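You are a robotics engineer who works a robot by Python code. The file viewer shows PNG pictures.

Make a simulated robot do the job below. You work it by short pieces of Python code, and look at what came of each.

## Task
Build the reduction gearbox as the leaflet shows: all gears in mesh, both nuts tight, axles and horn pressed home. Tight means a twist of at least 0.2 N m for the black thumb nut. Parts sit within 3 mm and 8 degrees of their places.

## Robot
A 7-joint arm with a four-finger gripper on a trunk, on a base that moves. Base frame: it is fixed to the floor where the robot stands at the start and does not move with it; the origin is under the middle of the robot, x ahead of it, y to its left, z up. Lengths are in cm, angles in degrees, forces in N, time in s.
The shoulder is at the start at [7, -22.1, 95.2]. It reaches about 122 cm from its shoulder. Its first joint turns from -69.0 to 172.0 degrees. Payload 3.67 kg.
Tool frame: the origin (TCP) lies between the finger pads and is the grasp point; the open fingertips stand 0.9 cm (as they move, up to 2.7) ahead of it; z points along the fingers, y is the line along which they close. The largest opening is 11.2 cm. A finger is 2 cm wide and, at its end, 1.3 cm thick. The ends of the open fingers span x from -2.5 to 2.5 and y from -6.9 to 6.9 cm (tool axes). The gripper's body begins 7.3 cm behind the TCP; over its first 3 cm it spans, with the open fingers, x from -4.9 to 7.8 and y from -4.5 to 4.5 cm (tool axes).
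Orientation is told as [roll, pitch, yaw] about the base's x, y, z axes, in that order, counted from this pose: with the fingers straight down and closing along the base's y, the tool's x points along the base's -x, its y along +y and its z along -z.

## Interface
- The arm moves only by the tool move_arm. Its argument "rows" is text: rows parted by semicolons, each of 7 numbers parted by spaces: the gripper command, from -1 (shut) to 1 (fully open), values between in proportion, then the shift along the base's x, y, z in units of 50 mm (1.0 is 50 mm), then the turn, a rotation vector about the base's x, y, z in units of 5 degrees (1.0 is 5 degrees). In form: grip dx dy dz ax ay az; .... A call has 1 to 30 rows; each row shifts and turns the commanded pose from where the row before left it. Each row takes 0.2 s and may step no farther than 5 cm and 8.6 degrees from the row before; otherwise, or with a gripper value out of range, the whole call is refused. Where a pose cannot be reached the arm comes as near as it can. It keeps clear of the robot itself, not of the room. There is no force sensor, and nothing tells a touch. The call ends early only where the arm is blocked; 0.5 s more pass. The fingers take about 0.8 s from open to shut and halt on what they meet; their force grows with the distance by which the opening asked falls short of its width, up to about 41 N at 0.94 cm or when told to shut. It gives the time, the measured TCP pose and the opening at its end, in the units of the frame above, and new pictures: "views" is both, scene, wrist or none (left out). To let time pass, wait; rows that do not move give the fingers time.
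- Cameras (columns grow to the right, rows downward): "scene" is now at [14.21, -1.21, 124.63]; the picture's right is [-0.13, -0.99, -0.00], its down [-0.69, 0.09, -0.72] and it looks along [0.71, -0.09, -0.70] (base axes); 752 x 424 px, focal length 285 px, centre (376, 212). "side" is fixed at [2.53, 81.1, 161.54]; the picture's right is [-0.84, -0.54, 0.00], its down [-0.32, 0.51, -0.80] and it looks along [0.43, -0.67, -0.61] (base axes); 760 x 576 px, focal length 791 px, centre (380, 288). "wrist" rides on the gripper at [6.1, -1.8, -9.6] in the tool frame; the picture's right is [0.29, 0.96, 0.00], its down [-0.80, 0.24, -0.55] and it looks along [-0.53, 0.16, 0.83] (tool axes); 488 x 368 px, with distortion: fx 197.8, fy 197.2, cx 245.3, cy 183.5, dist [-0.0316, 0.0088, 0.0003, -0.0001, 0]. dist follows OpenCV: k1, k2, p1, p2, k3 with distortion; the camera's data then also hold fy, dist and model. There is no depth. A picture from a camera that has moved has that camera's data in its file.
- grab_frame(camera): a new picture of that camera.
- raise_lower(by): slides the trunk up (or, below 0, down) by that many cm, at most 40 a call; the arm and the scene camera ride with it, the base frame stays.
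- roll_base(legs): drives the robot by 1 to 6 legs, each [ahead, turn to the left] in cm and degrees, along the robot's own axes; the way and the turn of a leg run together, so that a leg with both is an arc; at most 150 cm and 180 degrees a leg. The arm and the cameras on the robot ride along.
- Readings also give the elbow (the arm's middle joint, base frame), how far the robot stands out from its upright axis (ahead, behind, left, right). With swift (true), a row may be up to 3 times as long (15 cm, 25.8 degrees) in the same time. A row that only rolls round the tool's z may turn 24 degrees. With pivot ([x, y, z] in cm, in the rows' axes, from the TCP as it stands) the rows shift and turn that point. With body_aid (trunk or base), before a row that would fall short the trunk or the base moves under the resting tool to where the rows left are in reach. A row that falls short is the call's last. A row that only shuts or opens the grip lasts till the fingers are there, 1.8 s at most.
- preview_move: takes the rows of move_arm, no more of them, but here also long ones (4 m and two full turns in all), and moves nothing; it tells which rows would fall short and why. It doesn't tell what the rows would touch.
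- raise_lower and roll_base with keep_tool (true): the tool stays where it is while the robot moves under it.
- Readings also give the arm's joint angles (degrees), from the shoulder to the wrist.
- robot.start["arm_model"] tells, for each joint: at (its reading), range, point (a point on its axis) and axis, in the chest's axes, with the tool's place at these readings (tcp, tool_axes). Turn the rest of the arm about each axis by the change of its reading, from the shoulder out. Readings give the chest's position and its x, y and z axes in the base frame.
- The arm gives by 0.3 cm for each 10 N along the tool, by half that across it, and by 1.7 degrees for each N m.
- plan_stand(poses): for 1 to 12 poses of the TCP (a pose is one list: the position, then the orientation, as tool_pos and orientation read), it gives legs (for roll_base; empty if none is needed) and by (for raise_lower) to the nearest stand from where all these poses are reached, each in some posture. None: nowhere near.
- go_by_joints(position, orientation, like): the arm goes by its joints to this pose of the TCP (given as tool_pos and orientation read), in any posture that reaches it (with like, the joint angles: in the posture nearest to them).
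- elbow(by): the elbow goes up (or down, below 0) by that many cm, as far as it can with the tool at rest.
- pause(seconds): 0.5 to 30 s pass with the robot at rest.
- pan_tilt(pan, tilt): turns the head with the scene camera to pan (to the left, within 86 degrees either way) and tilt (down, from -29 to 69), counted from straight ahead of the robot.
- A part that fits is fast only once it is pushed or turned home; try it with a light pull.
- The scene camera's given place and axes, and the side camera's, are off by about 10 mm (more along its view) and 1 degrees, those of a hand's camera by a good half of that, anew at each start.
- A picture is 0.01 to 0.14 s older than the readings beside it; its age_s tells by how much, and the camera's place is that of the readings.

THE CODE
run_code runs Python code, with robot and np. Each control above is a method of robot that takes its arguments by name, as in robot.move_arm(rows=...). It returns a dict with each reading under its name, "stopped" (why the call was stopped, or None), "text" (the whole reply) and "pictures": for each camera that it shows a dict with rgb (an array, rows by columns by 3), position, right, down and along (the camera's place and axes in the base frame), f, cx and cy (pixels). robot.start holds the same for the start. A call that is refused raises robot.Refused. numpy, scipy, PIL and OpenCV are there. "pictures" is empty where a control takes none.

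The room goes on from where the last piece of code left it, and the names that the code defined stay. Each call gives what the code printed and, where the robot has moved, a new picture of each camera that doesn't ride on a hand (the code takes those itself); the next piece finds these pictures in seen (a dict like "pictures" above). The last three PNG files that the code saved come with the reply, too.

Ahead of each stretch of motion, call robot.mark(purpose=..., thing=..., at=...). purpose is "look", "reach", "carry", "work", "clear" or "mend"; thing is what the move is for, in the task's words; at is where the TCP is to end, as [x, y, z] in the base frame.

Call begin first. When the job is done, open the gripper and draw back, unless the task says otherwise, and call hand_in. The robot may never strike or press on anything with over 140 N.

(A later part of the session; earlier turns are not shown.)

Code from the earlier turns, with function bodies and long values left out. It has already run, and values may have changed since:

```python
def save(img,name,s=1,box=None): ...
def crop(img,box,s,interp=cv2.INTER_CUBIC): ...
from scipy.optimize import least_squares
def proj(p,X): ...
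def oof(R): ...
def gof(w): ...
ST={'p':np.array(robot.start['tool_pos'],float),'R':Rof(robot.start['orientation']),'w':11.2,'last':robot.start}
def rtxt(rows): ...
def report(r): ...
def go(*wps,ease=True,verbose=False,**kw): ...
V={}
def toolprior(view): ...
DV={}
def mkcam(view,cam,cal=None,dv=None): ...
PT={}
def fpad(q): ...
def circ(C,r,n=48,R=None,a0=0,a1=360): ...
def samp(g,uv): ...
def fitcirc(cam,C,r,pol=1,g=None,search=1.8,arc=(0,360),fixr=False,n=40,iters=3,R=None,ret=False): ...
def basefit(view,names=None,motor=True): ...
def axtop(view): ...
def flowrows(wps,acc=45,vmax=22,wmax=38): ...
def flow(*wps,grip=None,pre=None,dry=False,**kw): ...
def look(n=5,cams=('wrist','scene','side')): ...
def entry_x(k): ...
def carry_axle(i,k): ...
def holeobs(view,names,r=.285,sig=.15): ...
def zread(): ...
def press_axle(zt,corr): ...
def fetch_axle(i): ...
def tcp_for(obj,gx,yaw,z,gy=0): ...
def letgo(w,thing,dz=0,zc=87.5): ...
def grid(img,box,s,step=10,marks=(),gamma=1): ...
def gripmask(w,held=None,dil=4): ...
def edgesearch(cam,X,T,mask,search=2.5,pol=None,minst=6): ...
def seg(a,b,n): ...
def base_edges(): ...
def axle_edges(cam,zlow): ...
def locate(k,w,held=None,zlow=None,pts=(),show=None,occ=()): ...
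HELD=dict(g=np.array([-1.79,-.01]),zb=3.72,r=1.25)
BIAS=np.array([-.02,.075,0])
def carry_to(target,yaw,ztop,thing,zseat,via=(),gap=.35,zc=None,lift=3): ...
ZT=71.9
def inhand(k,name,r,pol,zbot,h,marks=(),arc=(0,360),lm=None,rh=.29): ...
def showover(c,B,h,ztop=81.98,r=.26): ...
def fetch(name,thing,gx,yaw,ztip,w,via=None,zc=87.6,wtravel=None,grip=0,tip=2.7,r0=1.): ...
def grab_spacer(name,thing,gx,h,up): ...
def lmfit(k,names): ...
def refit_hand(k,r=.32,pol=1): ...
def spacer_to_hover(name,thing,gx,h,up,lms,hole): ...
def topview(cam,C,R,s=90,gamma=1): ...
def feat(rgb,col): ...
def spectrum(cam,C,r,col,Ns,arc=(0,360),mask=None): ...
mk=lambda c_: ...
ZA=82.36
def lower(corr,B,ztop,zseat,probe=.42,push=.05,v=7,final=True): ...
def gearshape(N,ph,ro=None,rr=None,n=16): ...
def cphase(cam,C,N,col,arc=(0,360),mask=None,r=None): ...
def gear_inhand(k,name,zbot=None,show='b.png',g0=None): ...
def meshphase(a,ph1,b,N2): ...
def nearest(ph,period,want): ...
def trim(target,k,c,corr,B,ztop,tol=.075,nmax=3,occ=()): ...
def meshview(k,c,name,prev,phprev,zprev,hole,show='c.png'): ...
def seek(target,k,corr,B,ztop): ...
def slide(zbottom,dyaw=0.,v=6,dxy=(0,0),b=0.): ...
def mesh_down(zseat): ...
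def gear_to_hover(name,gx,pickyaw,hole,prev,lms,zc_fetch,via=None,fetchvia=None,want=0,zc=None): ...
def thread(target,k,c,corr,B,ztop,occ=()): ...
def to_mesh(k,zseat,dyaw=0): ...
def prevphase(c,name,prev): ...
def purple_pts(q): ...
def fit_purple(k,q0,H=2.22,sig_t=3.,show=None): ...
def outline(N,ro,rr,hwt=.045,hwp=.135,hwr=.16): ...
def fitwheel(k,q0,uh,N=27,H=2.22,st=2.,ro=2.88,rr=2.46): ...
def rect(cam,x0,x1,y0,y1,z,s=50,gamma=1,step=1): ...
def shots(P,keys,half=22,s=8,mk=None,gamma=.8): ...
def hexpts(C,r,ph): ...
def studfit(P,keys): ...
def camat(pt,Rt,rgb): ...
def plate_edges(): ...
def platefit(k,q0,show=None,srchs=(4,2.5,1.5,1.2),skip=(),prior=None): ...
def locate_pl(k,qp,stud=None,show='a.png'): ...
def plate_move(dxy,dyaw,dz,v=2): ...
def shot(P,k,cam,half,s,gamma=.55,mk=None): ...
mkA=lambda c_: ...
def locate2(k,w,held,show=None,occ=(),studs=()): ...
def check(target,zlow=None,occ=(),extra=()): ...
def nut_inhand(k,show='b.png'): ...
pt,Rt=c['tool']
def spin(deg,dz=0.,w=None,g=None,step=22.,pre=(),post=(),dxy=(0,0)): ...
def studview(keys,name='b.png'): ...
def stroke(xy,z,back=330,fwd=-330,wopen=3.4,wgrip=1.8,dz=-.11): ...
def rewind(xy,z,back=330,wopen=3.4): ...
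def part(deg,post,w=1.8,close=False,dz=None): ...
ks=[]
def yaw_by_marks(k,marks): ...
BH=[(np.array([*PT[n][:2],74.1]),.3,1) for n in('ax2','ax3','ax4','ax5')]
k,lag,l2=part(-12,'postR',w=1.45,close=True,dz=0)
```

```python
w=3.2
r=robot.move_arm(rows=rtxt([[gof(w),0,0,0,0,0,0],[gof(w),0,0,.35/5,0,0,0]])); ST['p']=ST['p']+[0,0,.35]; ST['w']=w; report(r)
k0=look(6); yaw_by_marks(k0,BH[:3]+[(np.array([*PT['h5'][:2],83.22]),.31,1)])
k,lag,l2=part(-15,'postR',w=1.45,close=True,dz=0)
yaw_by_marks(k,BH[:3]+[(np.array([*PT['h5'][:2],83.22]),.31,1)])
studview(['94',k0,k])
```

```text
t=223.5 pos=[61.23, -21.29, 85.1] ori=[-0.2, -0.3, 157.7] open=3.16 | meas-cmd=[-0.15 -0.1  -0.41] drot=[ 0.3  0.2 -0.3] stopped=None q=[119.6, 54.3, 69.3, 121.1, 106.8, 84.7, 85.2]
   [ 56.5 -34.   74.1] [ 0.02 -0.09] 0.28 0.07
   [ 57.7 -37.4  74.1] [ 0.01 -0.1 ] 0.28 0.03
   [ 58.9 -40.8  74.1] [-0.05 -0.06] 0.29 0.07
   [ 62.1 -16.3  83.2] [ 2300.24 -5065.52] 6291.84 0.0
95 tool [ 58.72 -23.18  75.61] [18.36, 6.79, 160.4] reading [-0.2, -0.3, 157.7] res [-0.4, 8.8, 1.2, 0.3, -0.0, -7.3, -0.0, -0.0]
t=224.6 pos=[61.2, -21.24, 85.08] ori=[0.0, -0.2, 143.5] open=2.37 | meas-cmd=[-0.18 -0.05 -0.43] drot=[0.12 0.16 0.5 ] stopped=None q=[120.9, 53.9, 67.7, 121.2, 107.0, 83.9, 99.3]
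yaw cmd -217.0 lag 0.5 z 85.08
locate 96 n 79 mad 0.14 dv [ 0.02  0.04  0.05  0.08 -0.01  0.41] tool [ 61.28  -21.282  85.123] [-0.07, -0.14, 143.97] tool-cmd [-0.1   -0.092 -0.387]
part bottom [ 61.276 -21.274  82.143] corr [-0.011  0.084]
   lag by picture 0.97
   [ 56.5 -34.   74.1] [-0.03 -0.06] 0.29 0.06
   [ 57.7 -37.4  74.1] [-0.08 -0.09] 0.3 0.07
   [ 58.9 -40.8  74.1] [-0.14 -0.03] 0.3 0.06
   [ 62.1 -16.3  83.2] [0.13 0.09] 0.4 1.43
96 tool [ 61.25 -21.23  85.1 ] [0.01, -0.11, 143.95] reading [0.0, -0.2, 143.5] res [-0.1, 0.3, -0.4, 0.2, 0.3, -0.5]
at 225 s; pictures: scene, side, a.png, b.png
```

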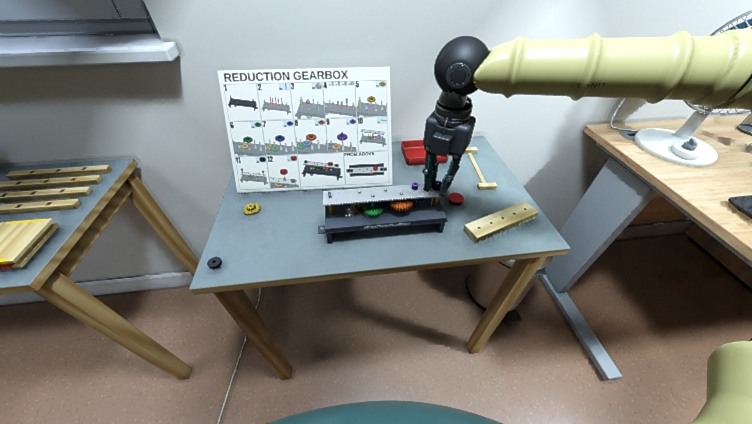

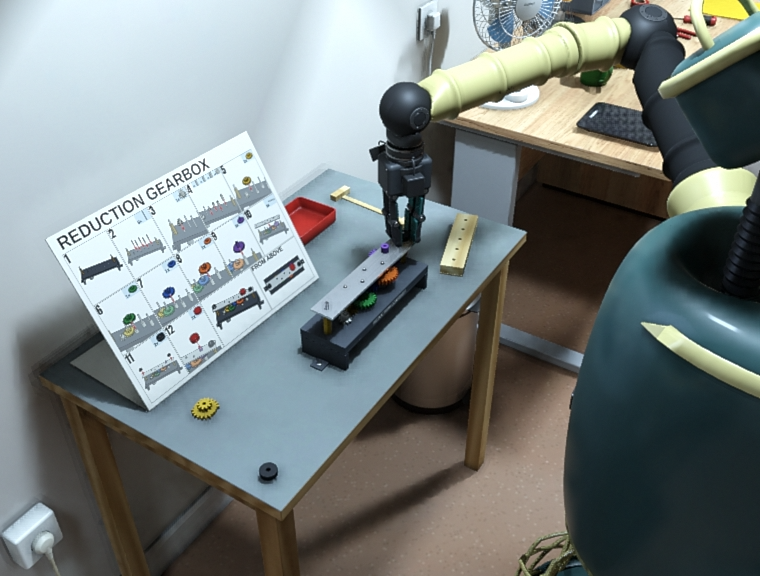

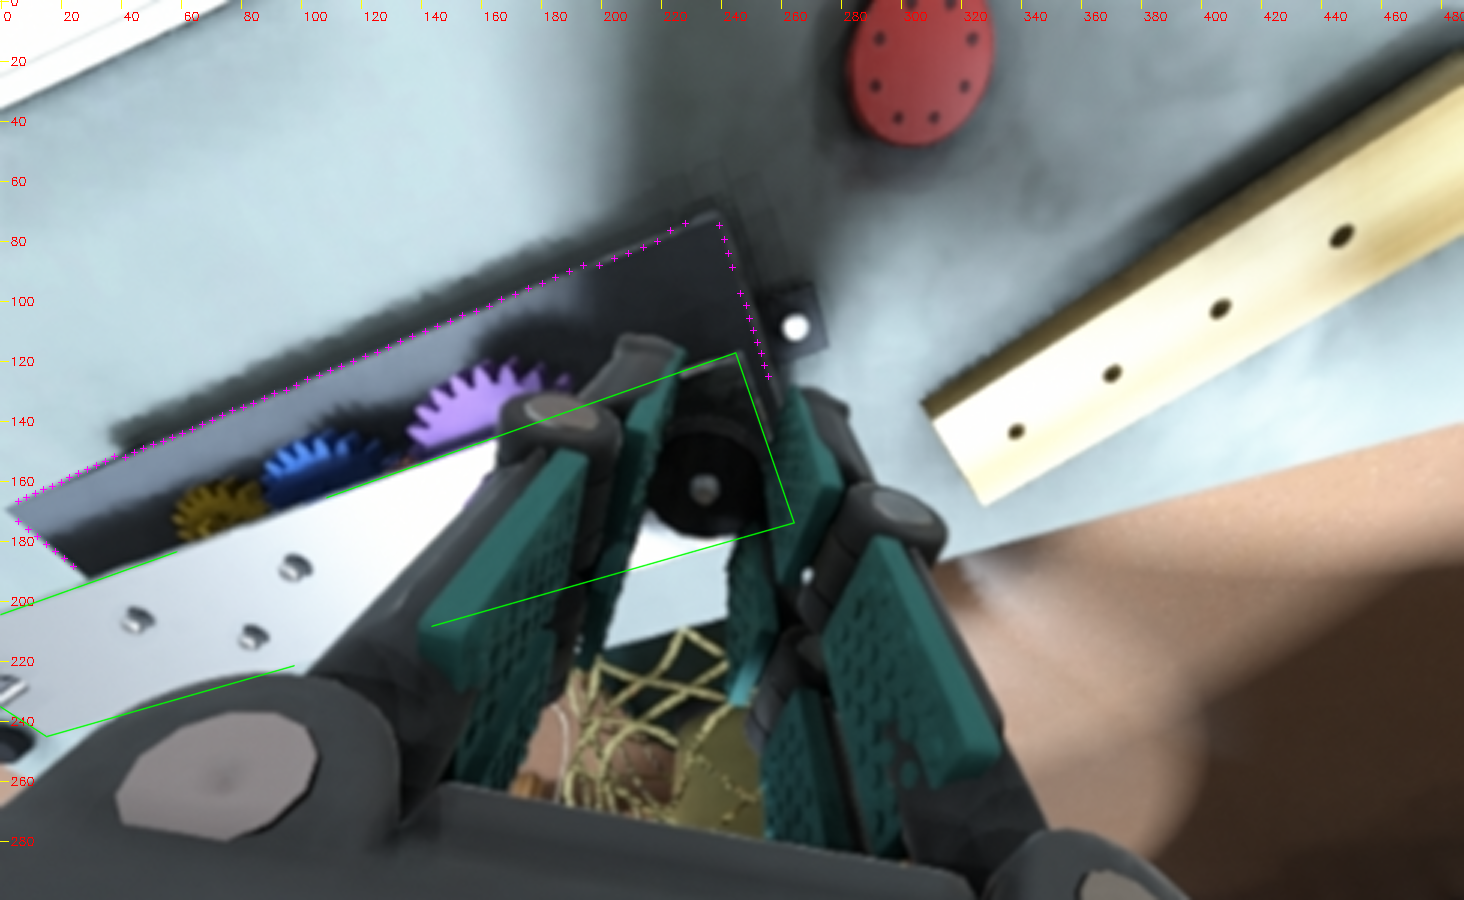

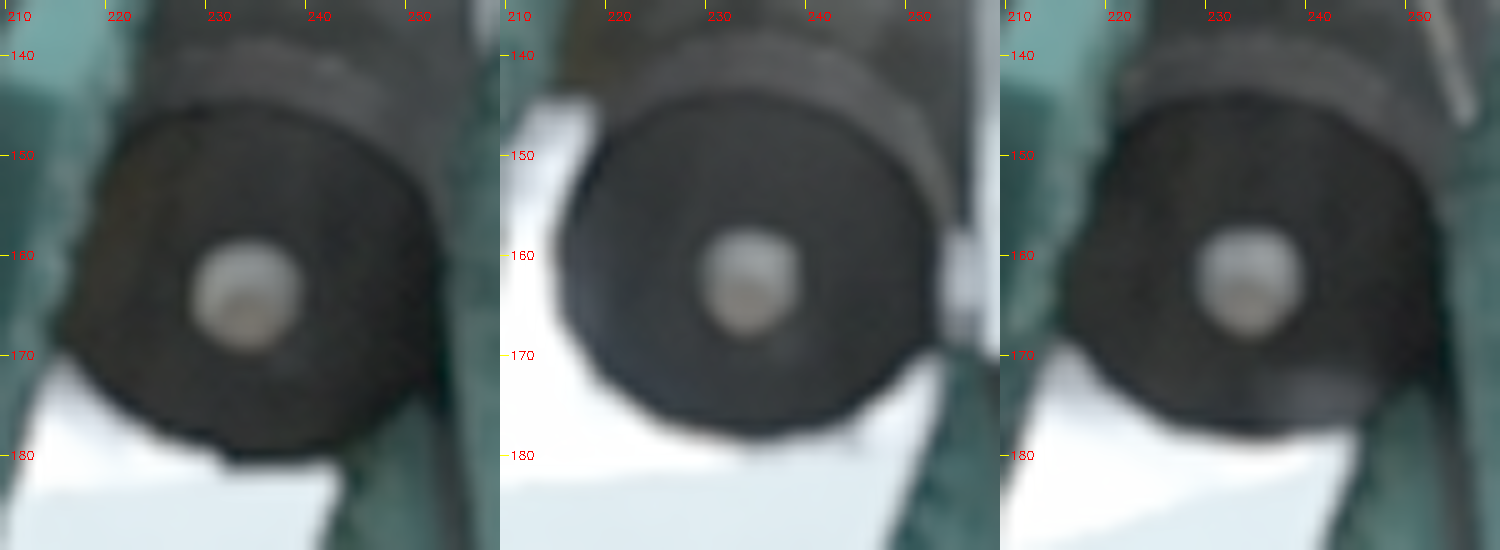

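```python
letgo(3.5,'black thumb nut')
p=ST['p'].copy(); g=np.array([54.02,27.52,75.08])-BIAS
robot.mark(purpose='reach',thing='black thumb nut',at=list(g))
wps=[dict(p=[p[0],p[1],88.],v=12,r=1.),dict(p=[56,8,87.5],yaw=-30,w=3.9,r=10),dict(p=[g[0],g[1],81],yaw=45,r=3.5),dict(p=g+[0,0,2.2],r=1,v=12),dict(p=g,w=3.6,v=7)]
flow(*wps,grip=1.8,wmax=105,dry=True)
flow(*wps,grip=1.8,wmax=105)
k=look(8); print(k)
pt,Rt=mkcam(k,'wrist')['tool']; print(pt)
HELD.update(g=np.array([0.,0.]),zb=pt[2]-ZT,h=1.27,r=1.3)
C=nut_inhand(k)
save(crop(V[k]['wrist']['rgb'],(0,0,488,368),2),'a.png')
```

```text
19 every row is in reach
Traceback (most recent call last):
  File "code108", line 6, in <module>
    flow(*wps,grip=1.8,wmax=105)
    ~~~~^^^^^^^^^^^^^^^^^^^^^^^^
  File "code22", line 41, in flow
    r=robot.move_arm(rows=rtxt(rows[i:i+30]))
Refused: row 2 steps farther than a row can; nothing moved
at 225 s; pictures: scene, side
```

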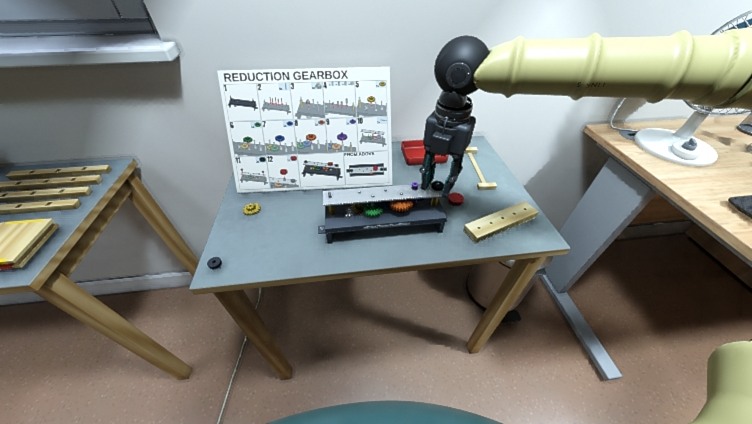

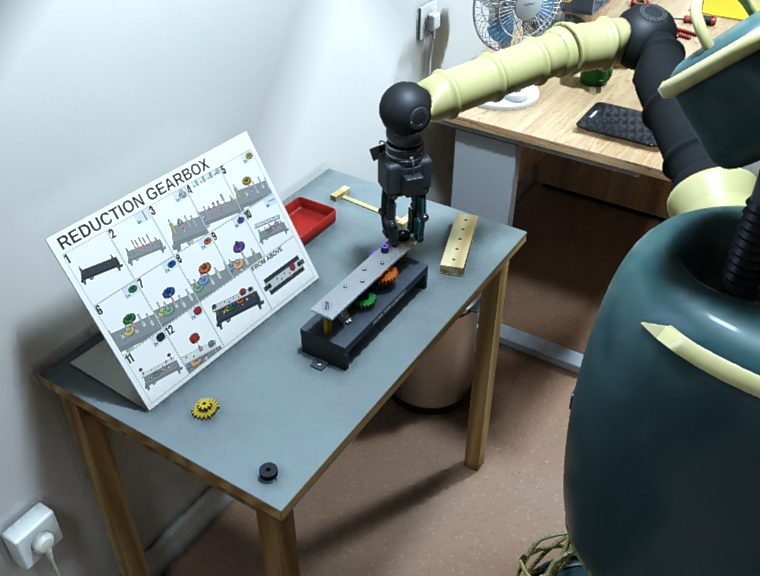

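```python
p=ST['p'].copy(); print(p,ST['yaw'],ST['w'])
robot.mark(purpose='reach',thing='black thumb nut',at=list(g))
wps=[dict(p=[p[0],p[1],88.],v=12,r=1.),dict(p=[56,8,87.5],yaw=-105,w=3.9,r=10),dict(p=[g[0],g[1],81],yaw=-35,r=3.5),dict(p=g+[0,0,2.2],yaw=-30,r=1,v=12),dict(p=g,w=3.6,v=7)]
flow(*wps,grip=1.8,wmax=42)
k=look(8); print(k)
pt,Rt=mkcam(k,'wrist')['tool']; print(pt)
HELD.update(g=np.array([0.,0.]),zb=pt[2]-ZT,h=1.27,r=1.3)
C=nut_inhand(k)
save(crop(V[k]['wrist']['rgb'],(0,0,488,368),2),'a.png')
```

```text
[ 61.38 -21.19  85.51] -217.0 3.5
t=231.4 pos=[53.89, 27.31, 74.79] ori=[0.2, 0.1, -30.0] open=2.36 | meas-cmd=[-0.15 -0.14 -0.29] drot=[ 0.22 -0.01 -0.  ] stopped=None q=[98.6, 2.0, 84.0, 102.8, 97.2, 82.4, -50.0]
97
[53.9461433  27.3026779  74.80449275]
nut hole [-0.162  0.005  1.634] r 0.338 sd 0.18 40 uv [234.16 165.84] rim [-0.159 -0.081  1.634]
at 231 s; pictures: scene, side, b.png, a.png
```

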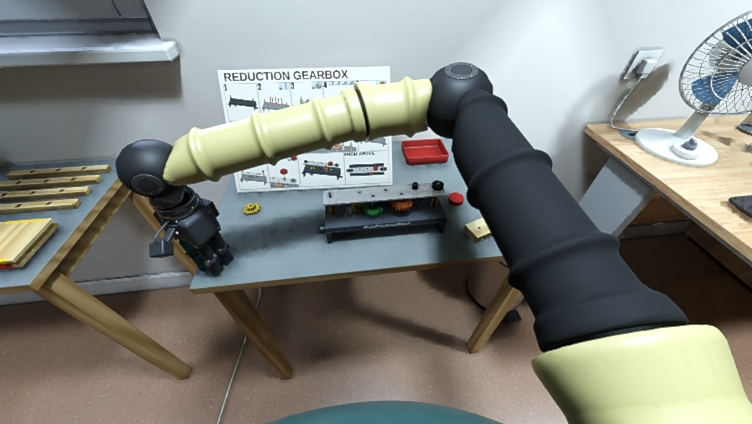

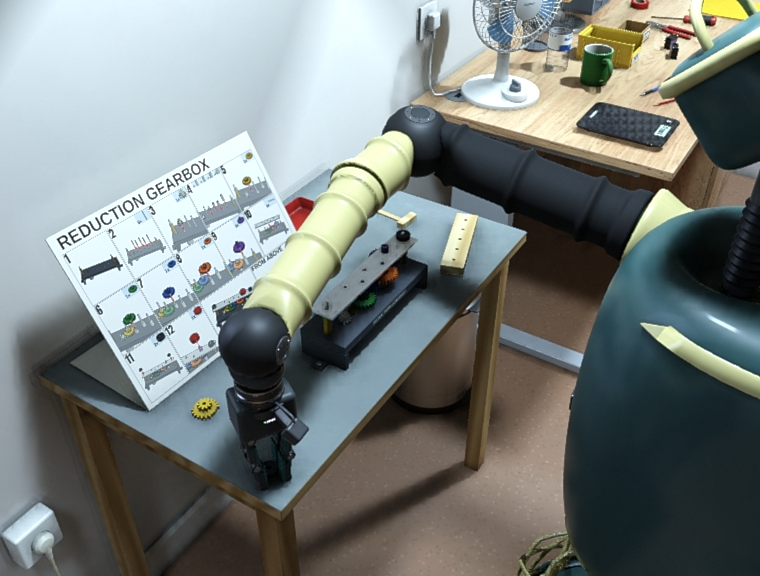

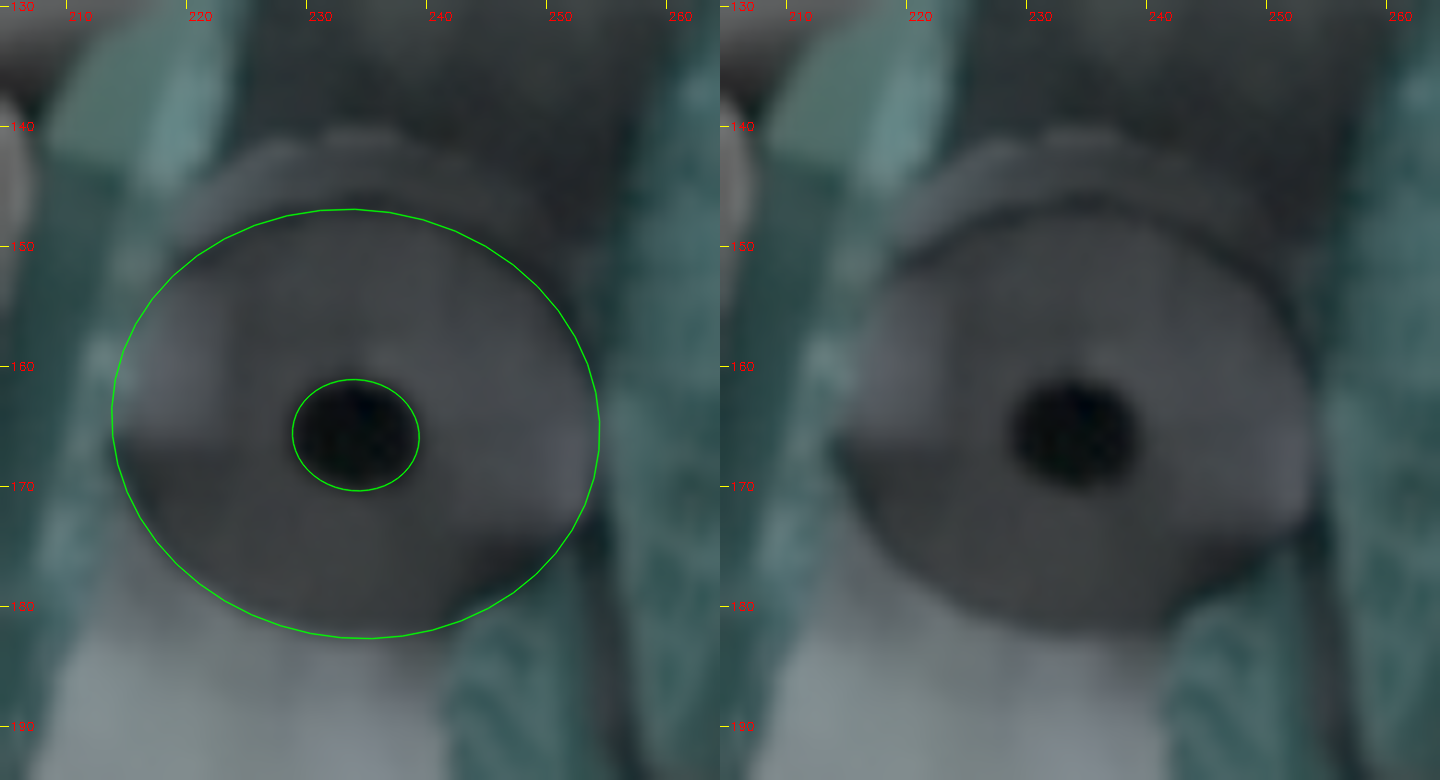

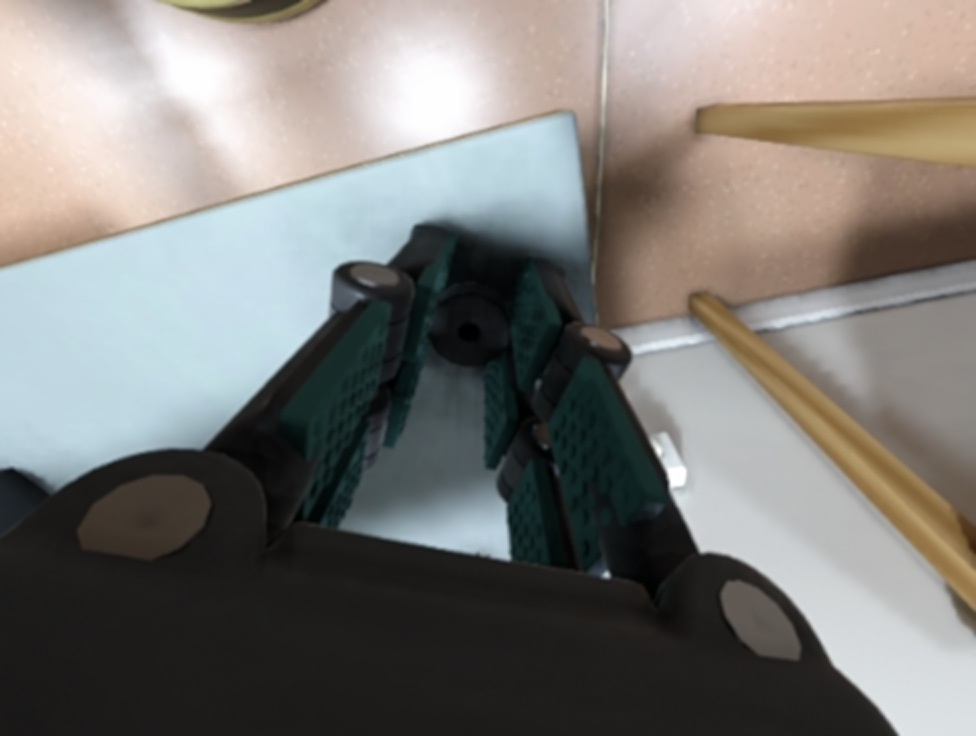

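```python
ST['p']=ST['p']+np.array([-.08,-.12,-.25])   # my book-keeping of the command had drifted during the spins
HELD['g']=np.array([-.15,.005])
p=ST['p'].copy(); yaw=66; tgt=tcp_for(PT['postL'],HELD['g'][0],yaw,83.4+.4+HELD['zb'],HELD['g'][1])-BIAS
robot.mark(purpose='carry',thing='black thumb nut',at=[tgt[0],tgt[1],82.4+HELD['zb']])
wps=[dict(p=p+[0,0,3],v=10,r=1.5,yaw=-26),dict(p=[56.5,19,88.],r=6,yaw=15),dict(p=[tgt[0],tgt[1],88.2],yaw=yaw,r=1.1),dict(p=tgt,v=7)]
flow(*wps,wmax=42)
k,c,corr,B=check(PT['postL']); C=nut_inhand(k)
```

```text
t=234.8 pos=[61.21, 2.28, 86.52] ori=[0.0, 0.1, 65.8] open=2.36 | meas-cmd=[-0.01  0.15 -0.18] drot=[-0.09  0.04 -0.2 ] stopped=None q=[98.3, 29.7, 96.6, 113.5, 101.0, 96.9, -160.8]
locate 98 n 41 mad 0.1 dv [-0.08  0.    0.18 -0.01  0.02 -0.  ] tool [61.167  2.236 86.689] [0.02, 0.15, 65.86] tool-cmd [-0.053  0.11  -0.015]
part bottom [61.22   2.368 83.784] corr [ 0.036 -0.028]
nut hole [-0.322  0.026  1.634] r 0.281 sd 0.85 38 uv [233.81 168.01] rim [-0.271  0.201  1.634]
at 235 s; pictures: scene, side, a.png, b.png
```

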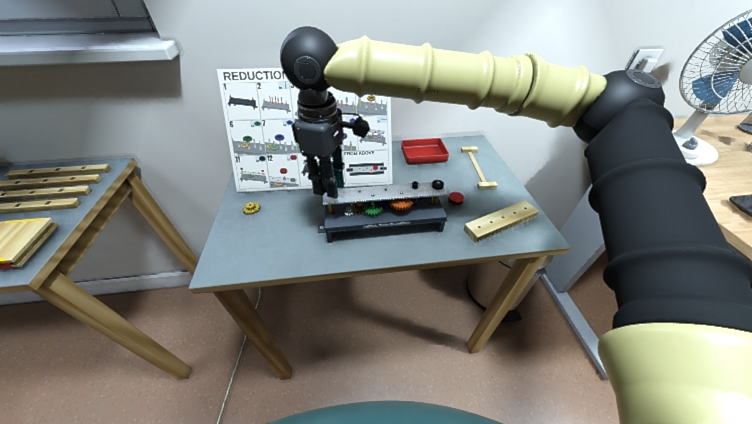

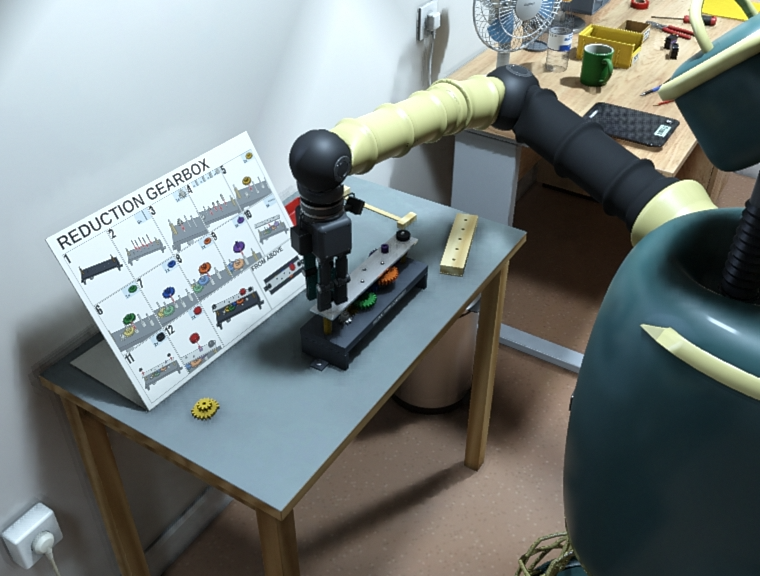

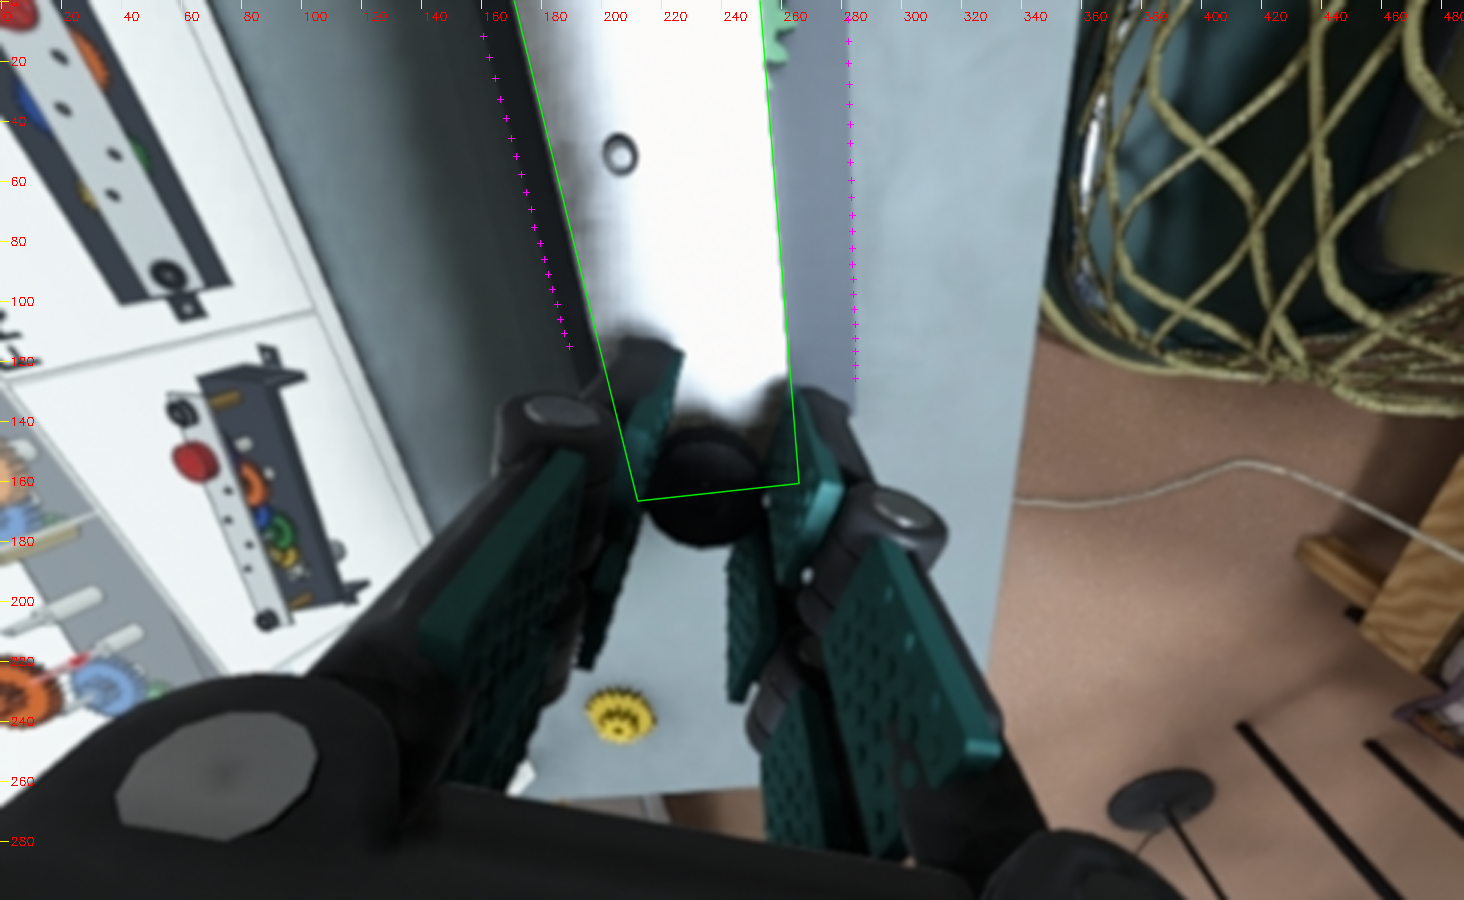

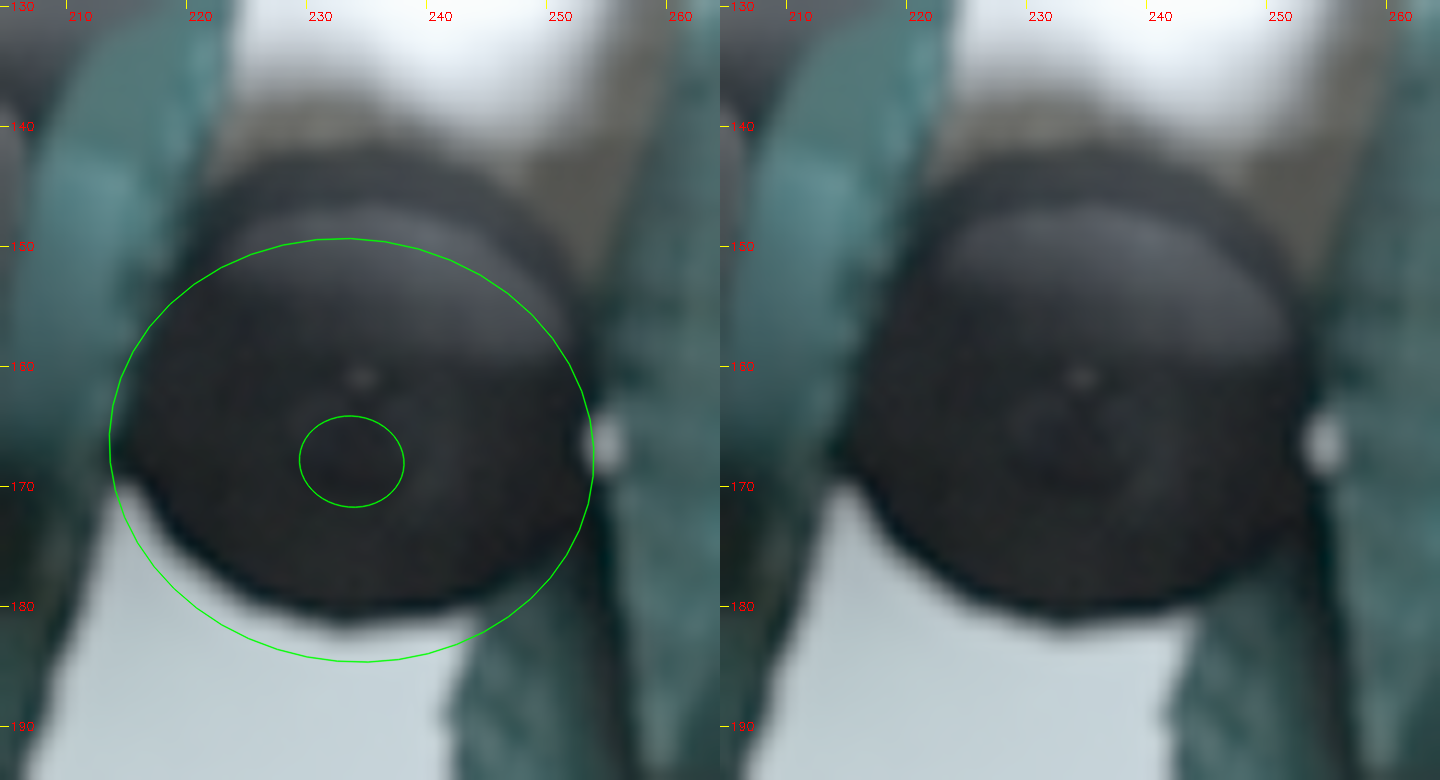

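```python
def check_L(k=None):
    k=k or look(6); g=HELD['g']; w=ST['last']['opening']
    held=[(np.array([g[0],g[1],z]),HELD['r']+.1) for z in (HELD['zb'],HELD['zb']-HELD['h'])]
    c=locate2(k,w,held); A1=np.array([*PT['h1'][:2],ZA])
    C_,r_,sd_,nn=fitcirc(c,A1,.21,pol=-1,ret=True,search=2.5); C2,r2,sd2,n2=fitcirc(c,A1-[0,0,.36],.35,pol=1,ret=True,search=2.5)
    print('axle1 top',np.round(C_-A1,3),round(r_,2),round(sd_,2),'hole',np.round((C2-A1)[:2],3),round(r2,2),round(sd2,2))
    c=locate2(k,w,held,studs=[(A1,proj(c,C_)[0])]); pt,Rt=c['tool']
    B=pt+Rt@np.array([g[0],g[1],HELD['zb']]); corr=PT['postL'][:2]-B[:2]
    print('part bottom',np.round(B,3),'corr',np.round(corr,3))
    u=proj(c,A1)[0].astype(int); save(grid(c['rgb'],(u[0]-15,u[1]-15,u[0]+15,u[1]+15),16,marks=[proj(c,circ(A1,.21)),proj(c,circ(A1-[0,0,.36],.35))],gamma=1.5),'a.png')
    return k,c,corr,B
k,c,corr,B=check_L(k)
```

```text
locate 98 n 41 mad 0.1 dv [-0.08  0.    0.18 -0.01  0.02 -0.  ] tool [61.167  2.236 86.689] [0.02, 0.15, 65.86] tool-cmd [-0.053  0.11  -0.015]
axle1 top [-0.048  0.024  0.   ] 0.18 0.16 hole [ 0.043 -0.029] 0.36 0.06
locate 98 n 41 mad 0.1 dv [-0.07 -0.02  0.18 -0.02  0.07  0.01] tool [61.177  2.216 86.695] [0.07, 0.17, 65.87] tool-cmd [-0.042  0.09  -0.01 ]
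part bottom [61.227  2.348 83.79 ] corr [ 0.029 -0.008]
at 235 s; pictures: a.png
```

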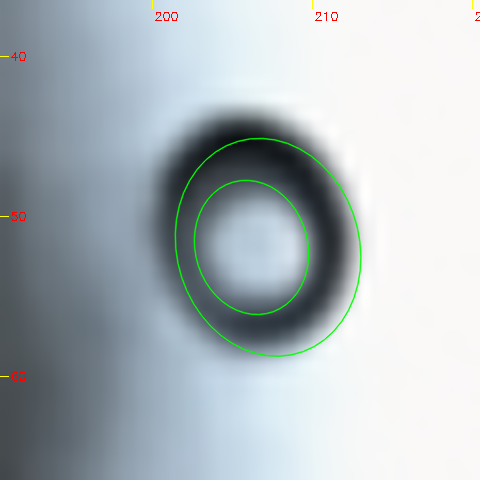

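```python
go(dict(p=ST['p']+[.03,-.01,-.75],v=2),ease=False)
give=zread()-ST['p'][2]; print('give',give)
if give<.12:
    go(dict(p=[*ST['p'][:2],82.4+HELD['zb']-.2],v=2.5),ease=False)
k,c,corr,B=check_L(); studview([k])
```

```text
t=235.5 pos=[61.21, 2.14, 85.81] ori=[0.0, 0.0, 65.7] open=2.36 | meas-cmd=[-0.04  0.02 -0.14] drot=[ 0.   0.  -0.3] stopped=None q=[97.2, 29.8, 96.9, 113.8, 100.2, 97.0, -160.7]
give -0.14449274571805404
t=236.1 pos=[61.22, 2.45, 85.24] ori=[0.0, 0.0, 65.7] open=2.36 | meas-cmd=[-0.03  0.33  0.14] drot=[ 0.   0.  -0.3] stopped=None q=[96.9, 29.8, 96.5, 113.9, 99.7, 96.6, -160.7]
locate 99 n 39 mad 0.09 dv [-0.03  0.    0.11 -0.01  0.01  0.02] tool [61.177  2.355 85.337] [0.07, 0.09, 65.76] tool-cmd [-0.073  0.239  0.232]
axle1 top [-0.025  0.066  0.   ] 0.23 0.46 hole [0.041 0.066] 0.36 0.08
locate 99 n 39 mad 0.1 dv [-0.02 -0.06  0.11 -0.02  0.04  0.03] tool [61.183  2.292 85.335] [0.11, 0.11, 65.77] tool-cmd [-0.066  0.176  0.231]
part bottom [61.233  2.428 82.43 ] corr [ 0.023 -0.088]
at 236 s; pictures: scene, side, a.png, b.png
```

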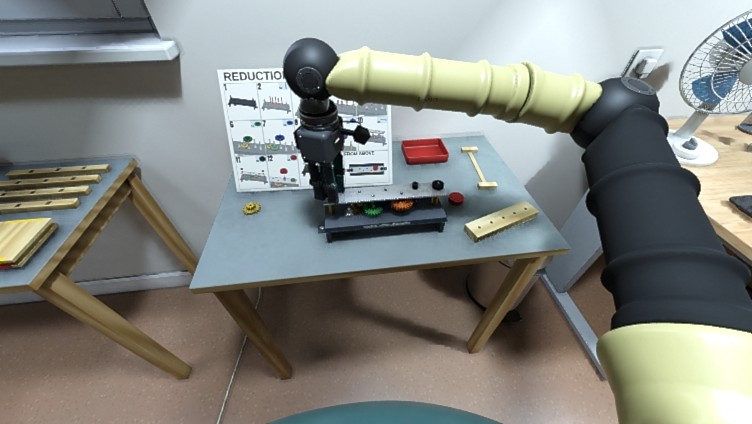

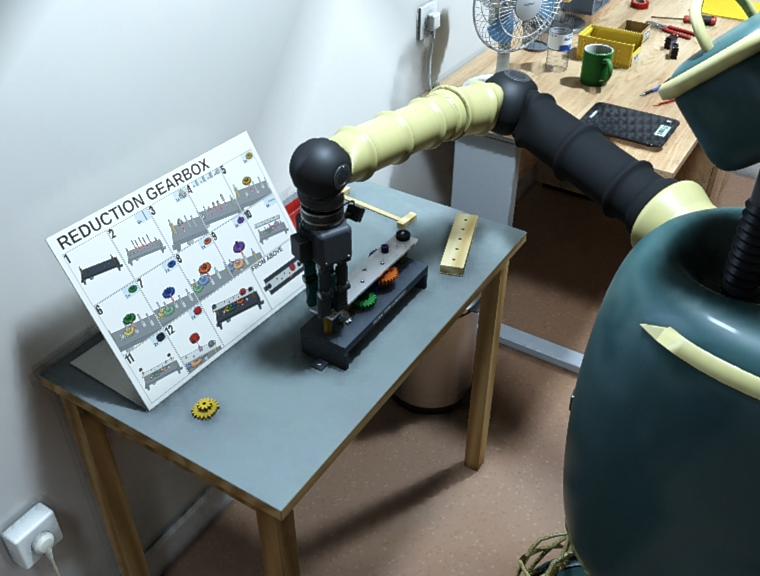

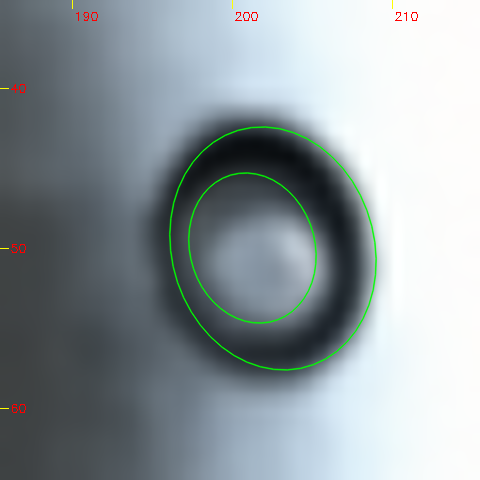

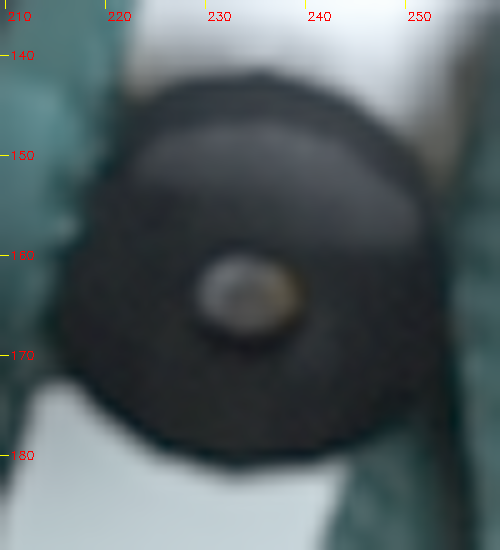

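```python
robot.mark(purpose='work',thing='black thumb nut',at=[61.26,2.34,85.1])
r,lag=spin(-328,dz=-.04); TOT=328
k=look(6); studview(['99',k])
print(ST['p'])
```

```text
t=239.7 pos=[61.27, 2.33, 85.18] ori=[0.0, -0.3, 97.7] open=2.31 | meas-cmd=[-0.06  0.22  0.12] drot=[ 0.3   0.04 -0.3 ] stopped=None q=[119.0, 27.8, 71.2, 114.1, 112.0, 76.0, 161.7]
yaw cmd -262.0 lag -0.3 z 85.18
[61.33182731  2.10715566 85.06449275]
at 240 s; pictures: scene, side, b.png
```

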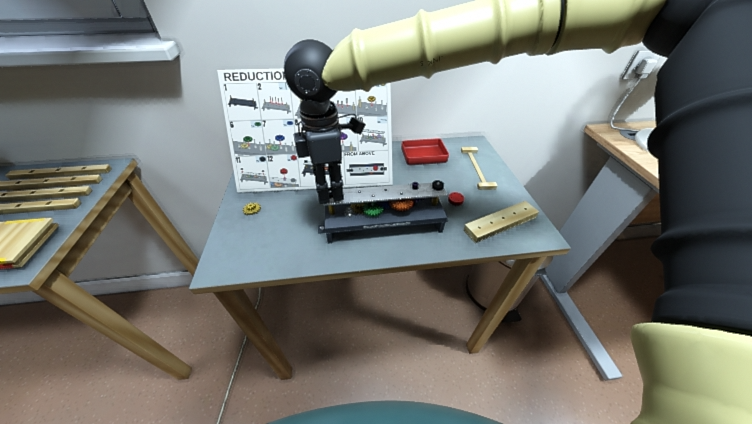

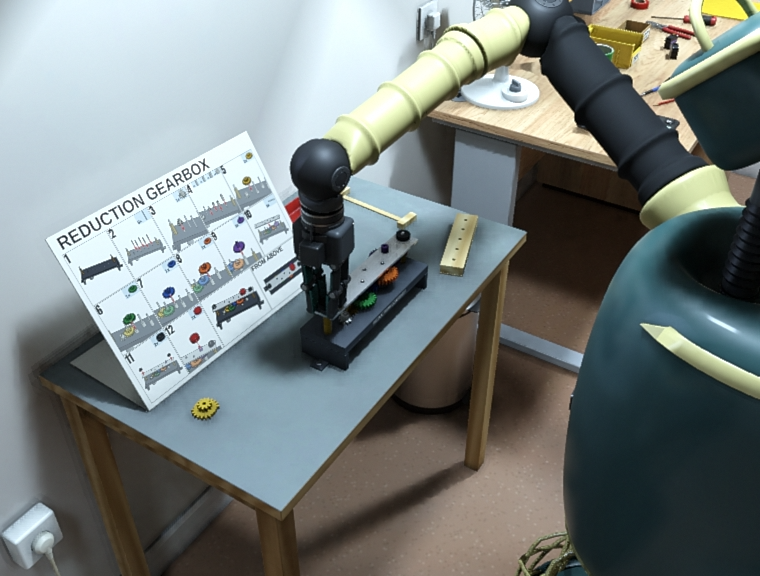

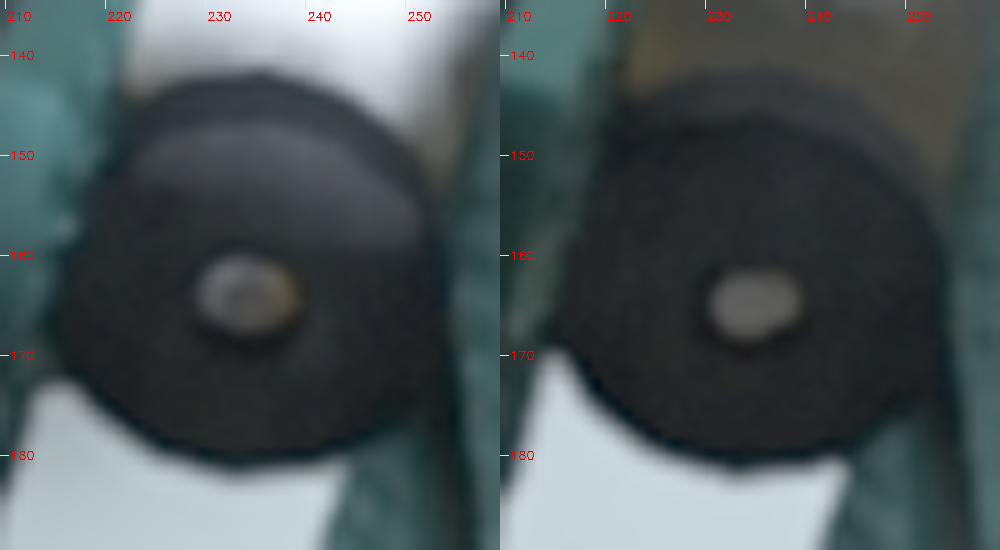

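```python
HELD['g']=np.zeros(2); xy=np.array([61.31,2.23]); z=85.35; ks=[]
for i in range(3):
    rewind(xy,z,back=333)
    off=np.array(ST['last']['tool_pos'])-ST['p']; z=85.2-off[2]*.7-.03
    r,lag=spin(-333,dz=-.1,w=1.8,g=(0,0),step=22.3,pre=[[gof(1.8),0,0,0,0,0,0]]); TOT+=333
    ks.append(look(6))
    if lag>.25: break
print(TOT); studview(ks)
```

```text
t=243.6 pos=[61.4, 2.3, 85.45] ori=[0.2, -0.2, 71.1] open=3.42 | meas-cmd=[0.09 0.07 0.1 ] drot=[0.25 0.12 0.1 ] stopped=None q=[96.4, 29.8, 97.1, 113.7, 99.5, 96.9, -166.2]
yaw cmd 71.0 lag 0.1 z 85.45
t=247.7 pos=[61.1, 2.33, 85.38] ori=[-0.1, 0.0, 97.9] open=2.33 | meas-cmd=[-0.21  0.1   0.13] drot=[ 0.01 -0.1  -0.1 ] stopped=None q=[118.9, 27.7, 71.6, 113.9, 112.0, 76.4, 161.7]
yaw cmd -262.0 lag -0.1 z 85.38
t=251.6 pos=[61.26, 2.31, 85.03] ori=[-0.1, -0.4, 71.0] open=3.36 | meas-cmd=[-0.05  0.08 -0.07] drot=[ 0.35 -0.22 -0.  ] stopped=None q=[96.7, 29.8, 96.7, 114.1, 99.2, 96.5, -165.8]
yaw cmd 71.0 lag 0.0 z 85.03
t=255.9 pos=[61.2, 2.38, 84.92] ori=[-0.2, -0.2, 98.1] open=2.36 | meas-cmd=[-0.11  0.15 -0.08] drot=[ 0.23 -0.17  0.1 ] stopped=None q=[118.3, 27.9, 72.0, 114.1, 111.4, 76.6, 161.6]
yaw cmd -262.0 lag 0.1 z 84.92
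t=260.0 pos=[61.29, 2.37, 85.16] ori=[0.1, 0.0, 71.0] open=3.42 | meas-cmd=[-0.02  0.14 -0.06] drot=[0.03 0.09 0.  ] stopped=None q=[96.1, 29.7, 97.2, 114.0, 99.1, 97.0, -166.0]
yaw cmd 71.0 lag 0.0 z 85.16
t=264.0 pos=[61.33, 2.38, 85.1] ori=[0.1, -0.2, 97.9] open=2.33 | meas-cmd=[ 0.02  0.15 -0.02] drot=[ 0.18  0.13 -0.1 ] stopped=None q=[118.4, 27.8, 72.0, 114.0, 111.7, 76.7, 161.7]
yaw cmd -262.0 lag -0.1 z 85.1
1327
at 264 s; pictures: scene, side, b.png
```

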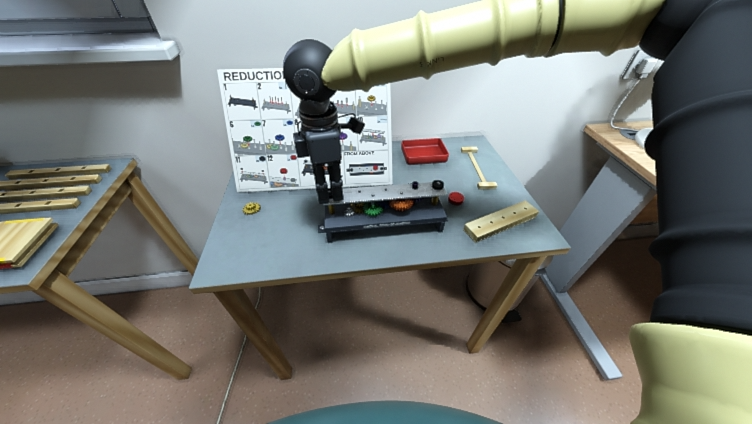

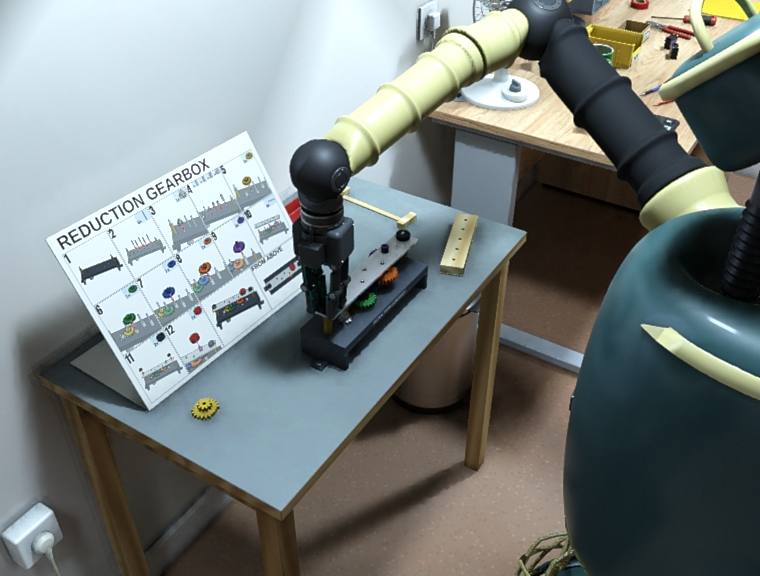

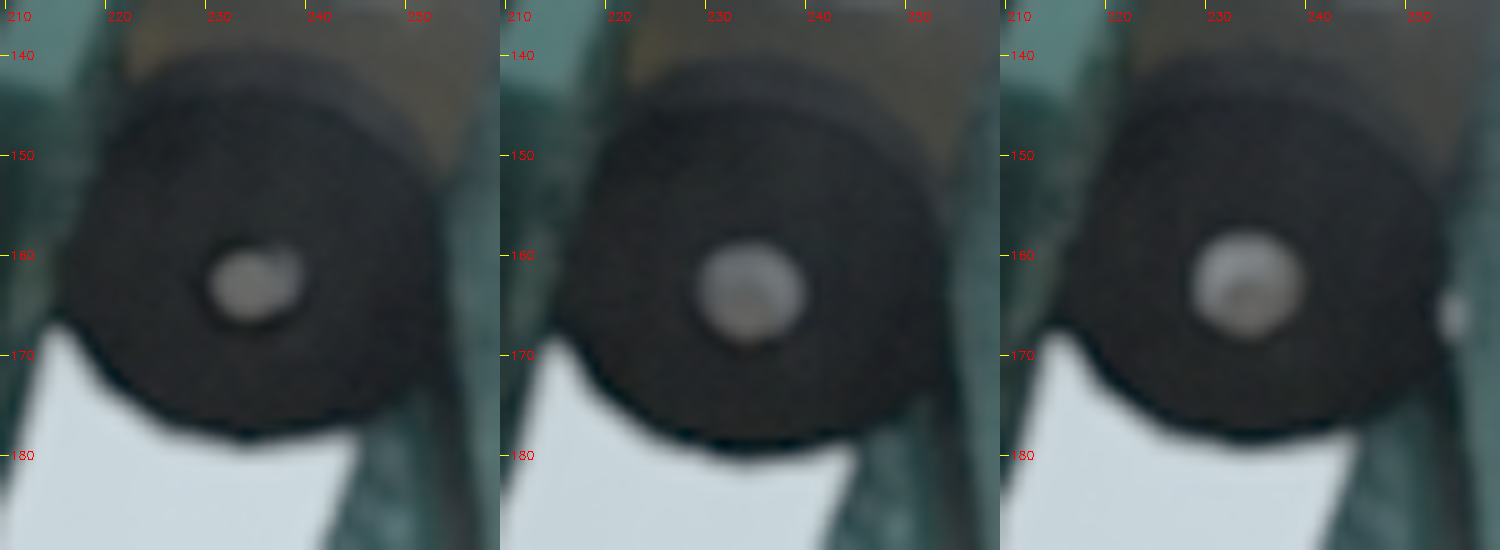

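```python
rewind(xy,85.27,back=333)
r,lag=spin(-225,dz=-.07,w=1.45,g=(0,0),step=22,pre=[[gof(1.45),0,0,0,0,0,0]]); TOT+=225; ks=[look(6)]
for i in range(3):
    if lag>.42: break
    r,lag=spin(-30,dz=0,w=1.45,g=(0,0),step=15); TOT+=30; ks.append(look(6))
print(TOT); studview(ks)
k=ks[-1]; c=locate2(k,2.35,[(np.array([0,0,z_]),1.4) for z_ in(1.8,3.1)],show='a.png')
```

```text
t=268.0 pos=[61.35, 2.31, 85.03] ori=[0.3, -0.2, 71.0] open=3.42 | meas-cmd=[ 0.04  0.08 -0.24] drot=[0.29 0.22 0.  ] stopped=None q=[95.3, 29.8, 97.6, 114.0, 98.6, 97.2, -166.0]
yaw cmd 71.0 lag 0.0 z 85.03
t=271.2 pos=[61.21, 2.39, 85.12] ori=[0.3, -0.1, -153.1] open=2.47 | meas-cmd=[-0.1   0.16 -0.08] drot=[-0.31 -0.04  0.9 ] stopped=None q=[107.6, 29.6, 83.6, 114.1, 104.8, 86.2, 56.2]
yaw cmd -154.0 lag 0.9 z 85.12
1552
locate 104 n 67 mad 0.19 dv [ 0.16 -0.01  0.   -0.   -0.02  0.59] tool [61.38   2.377 85.075] [0.24, -0.05, -152.43] tool-cmd [ 0.07   0.147 -0.125]
at 271 s; pictures: scene, side, b.png, a.png
```

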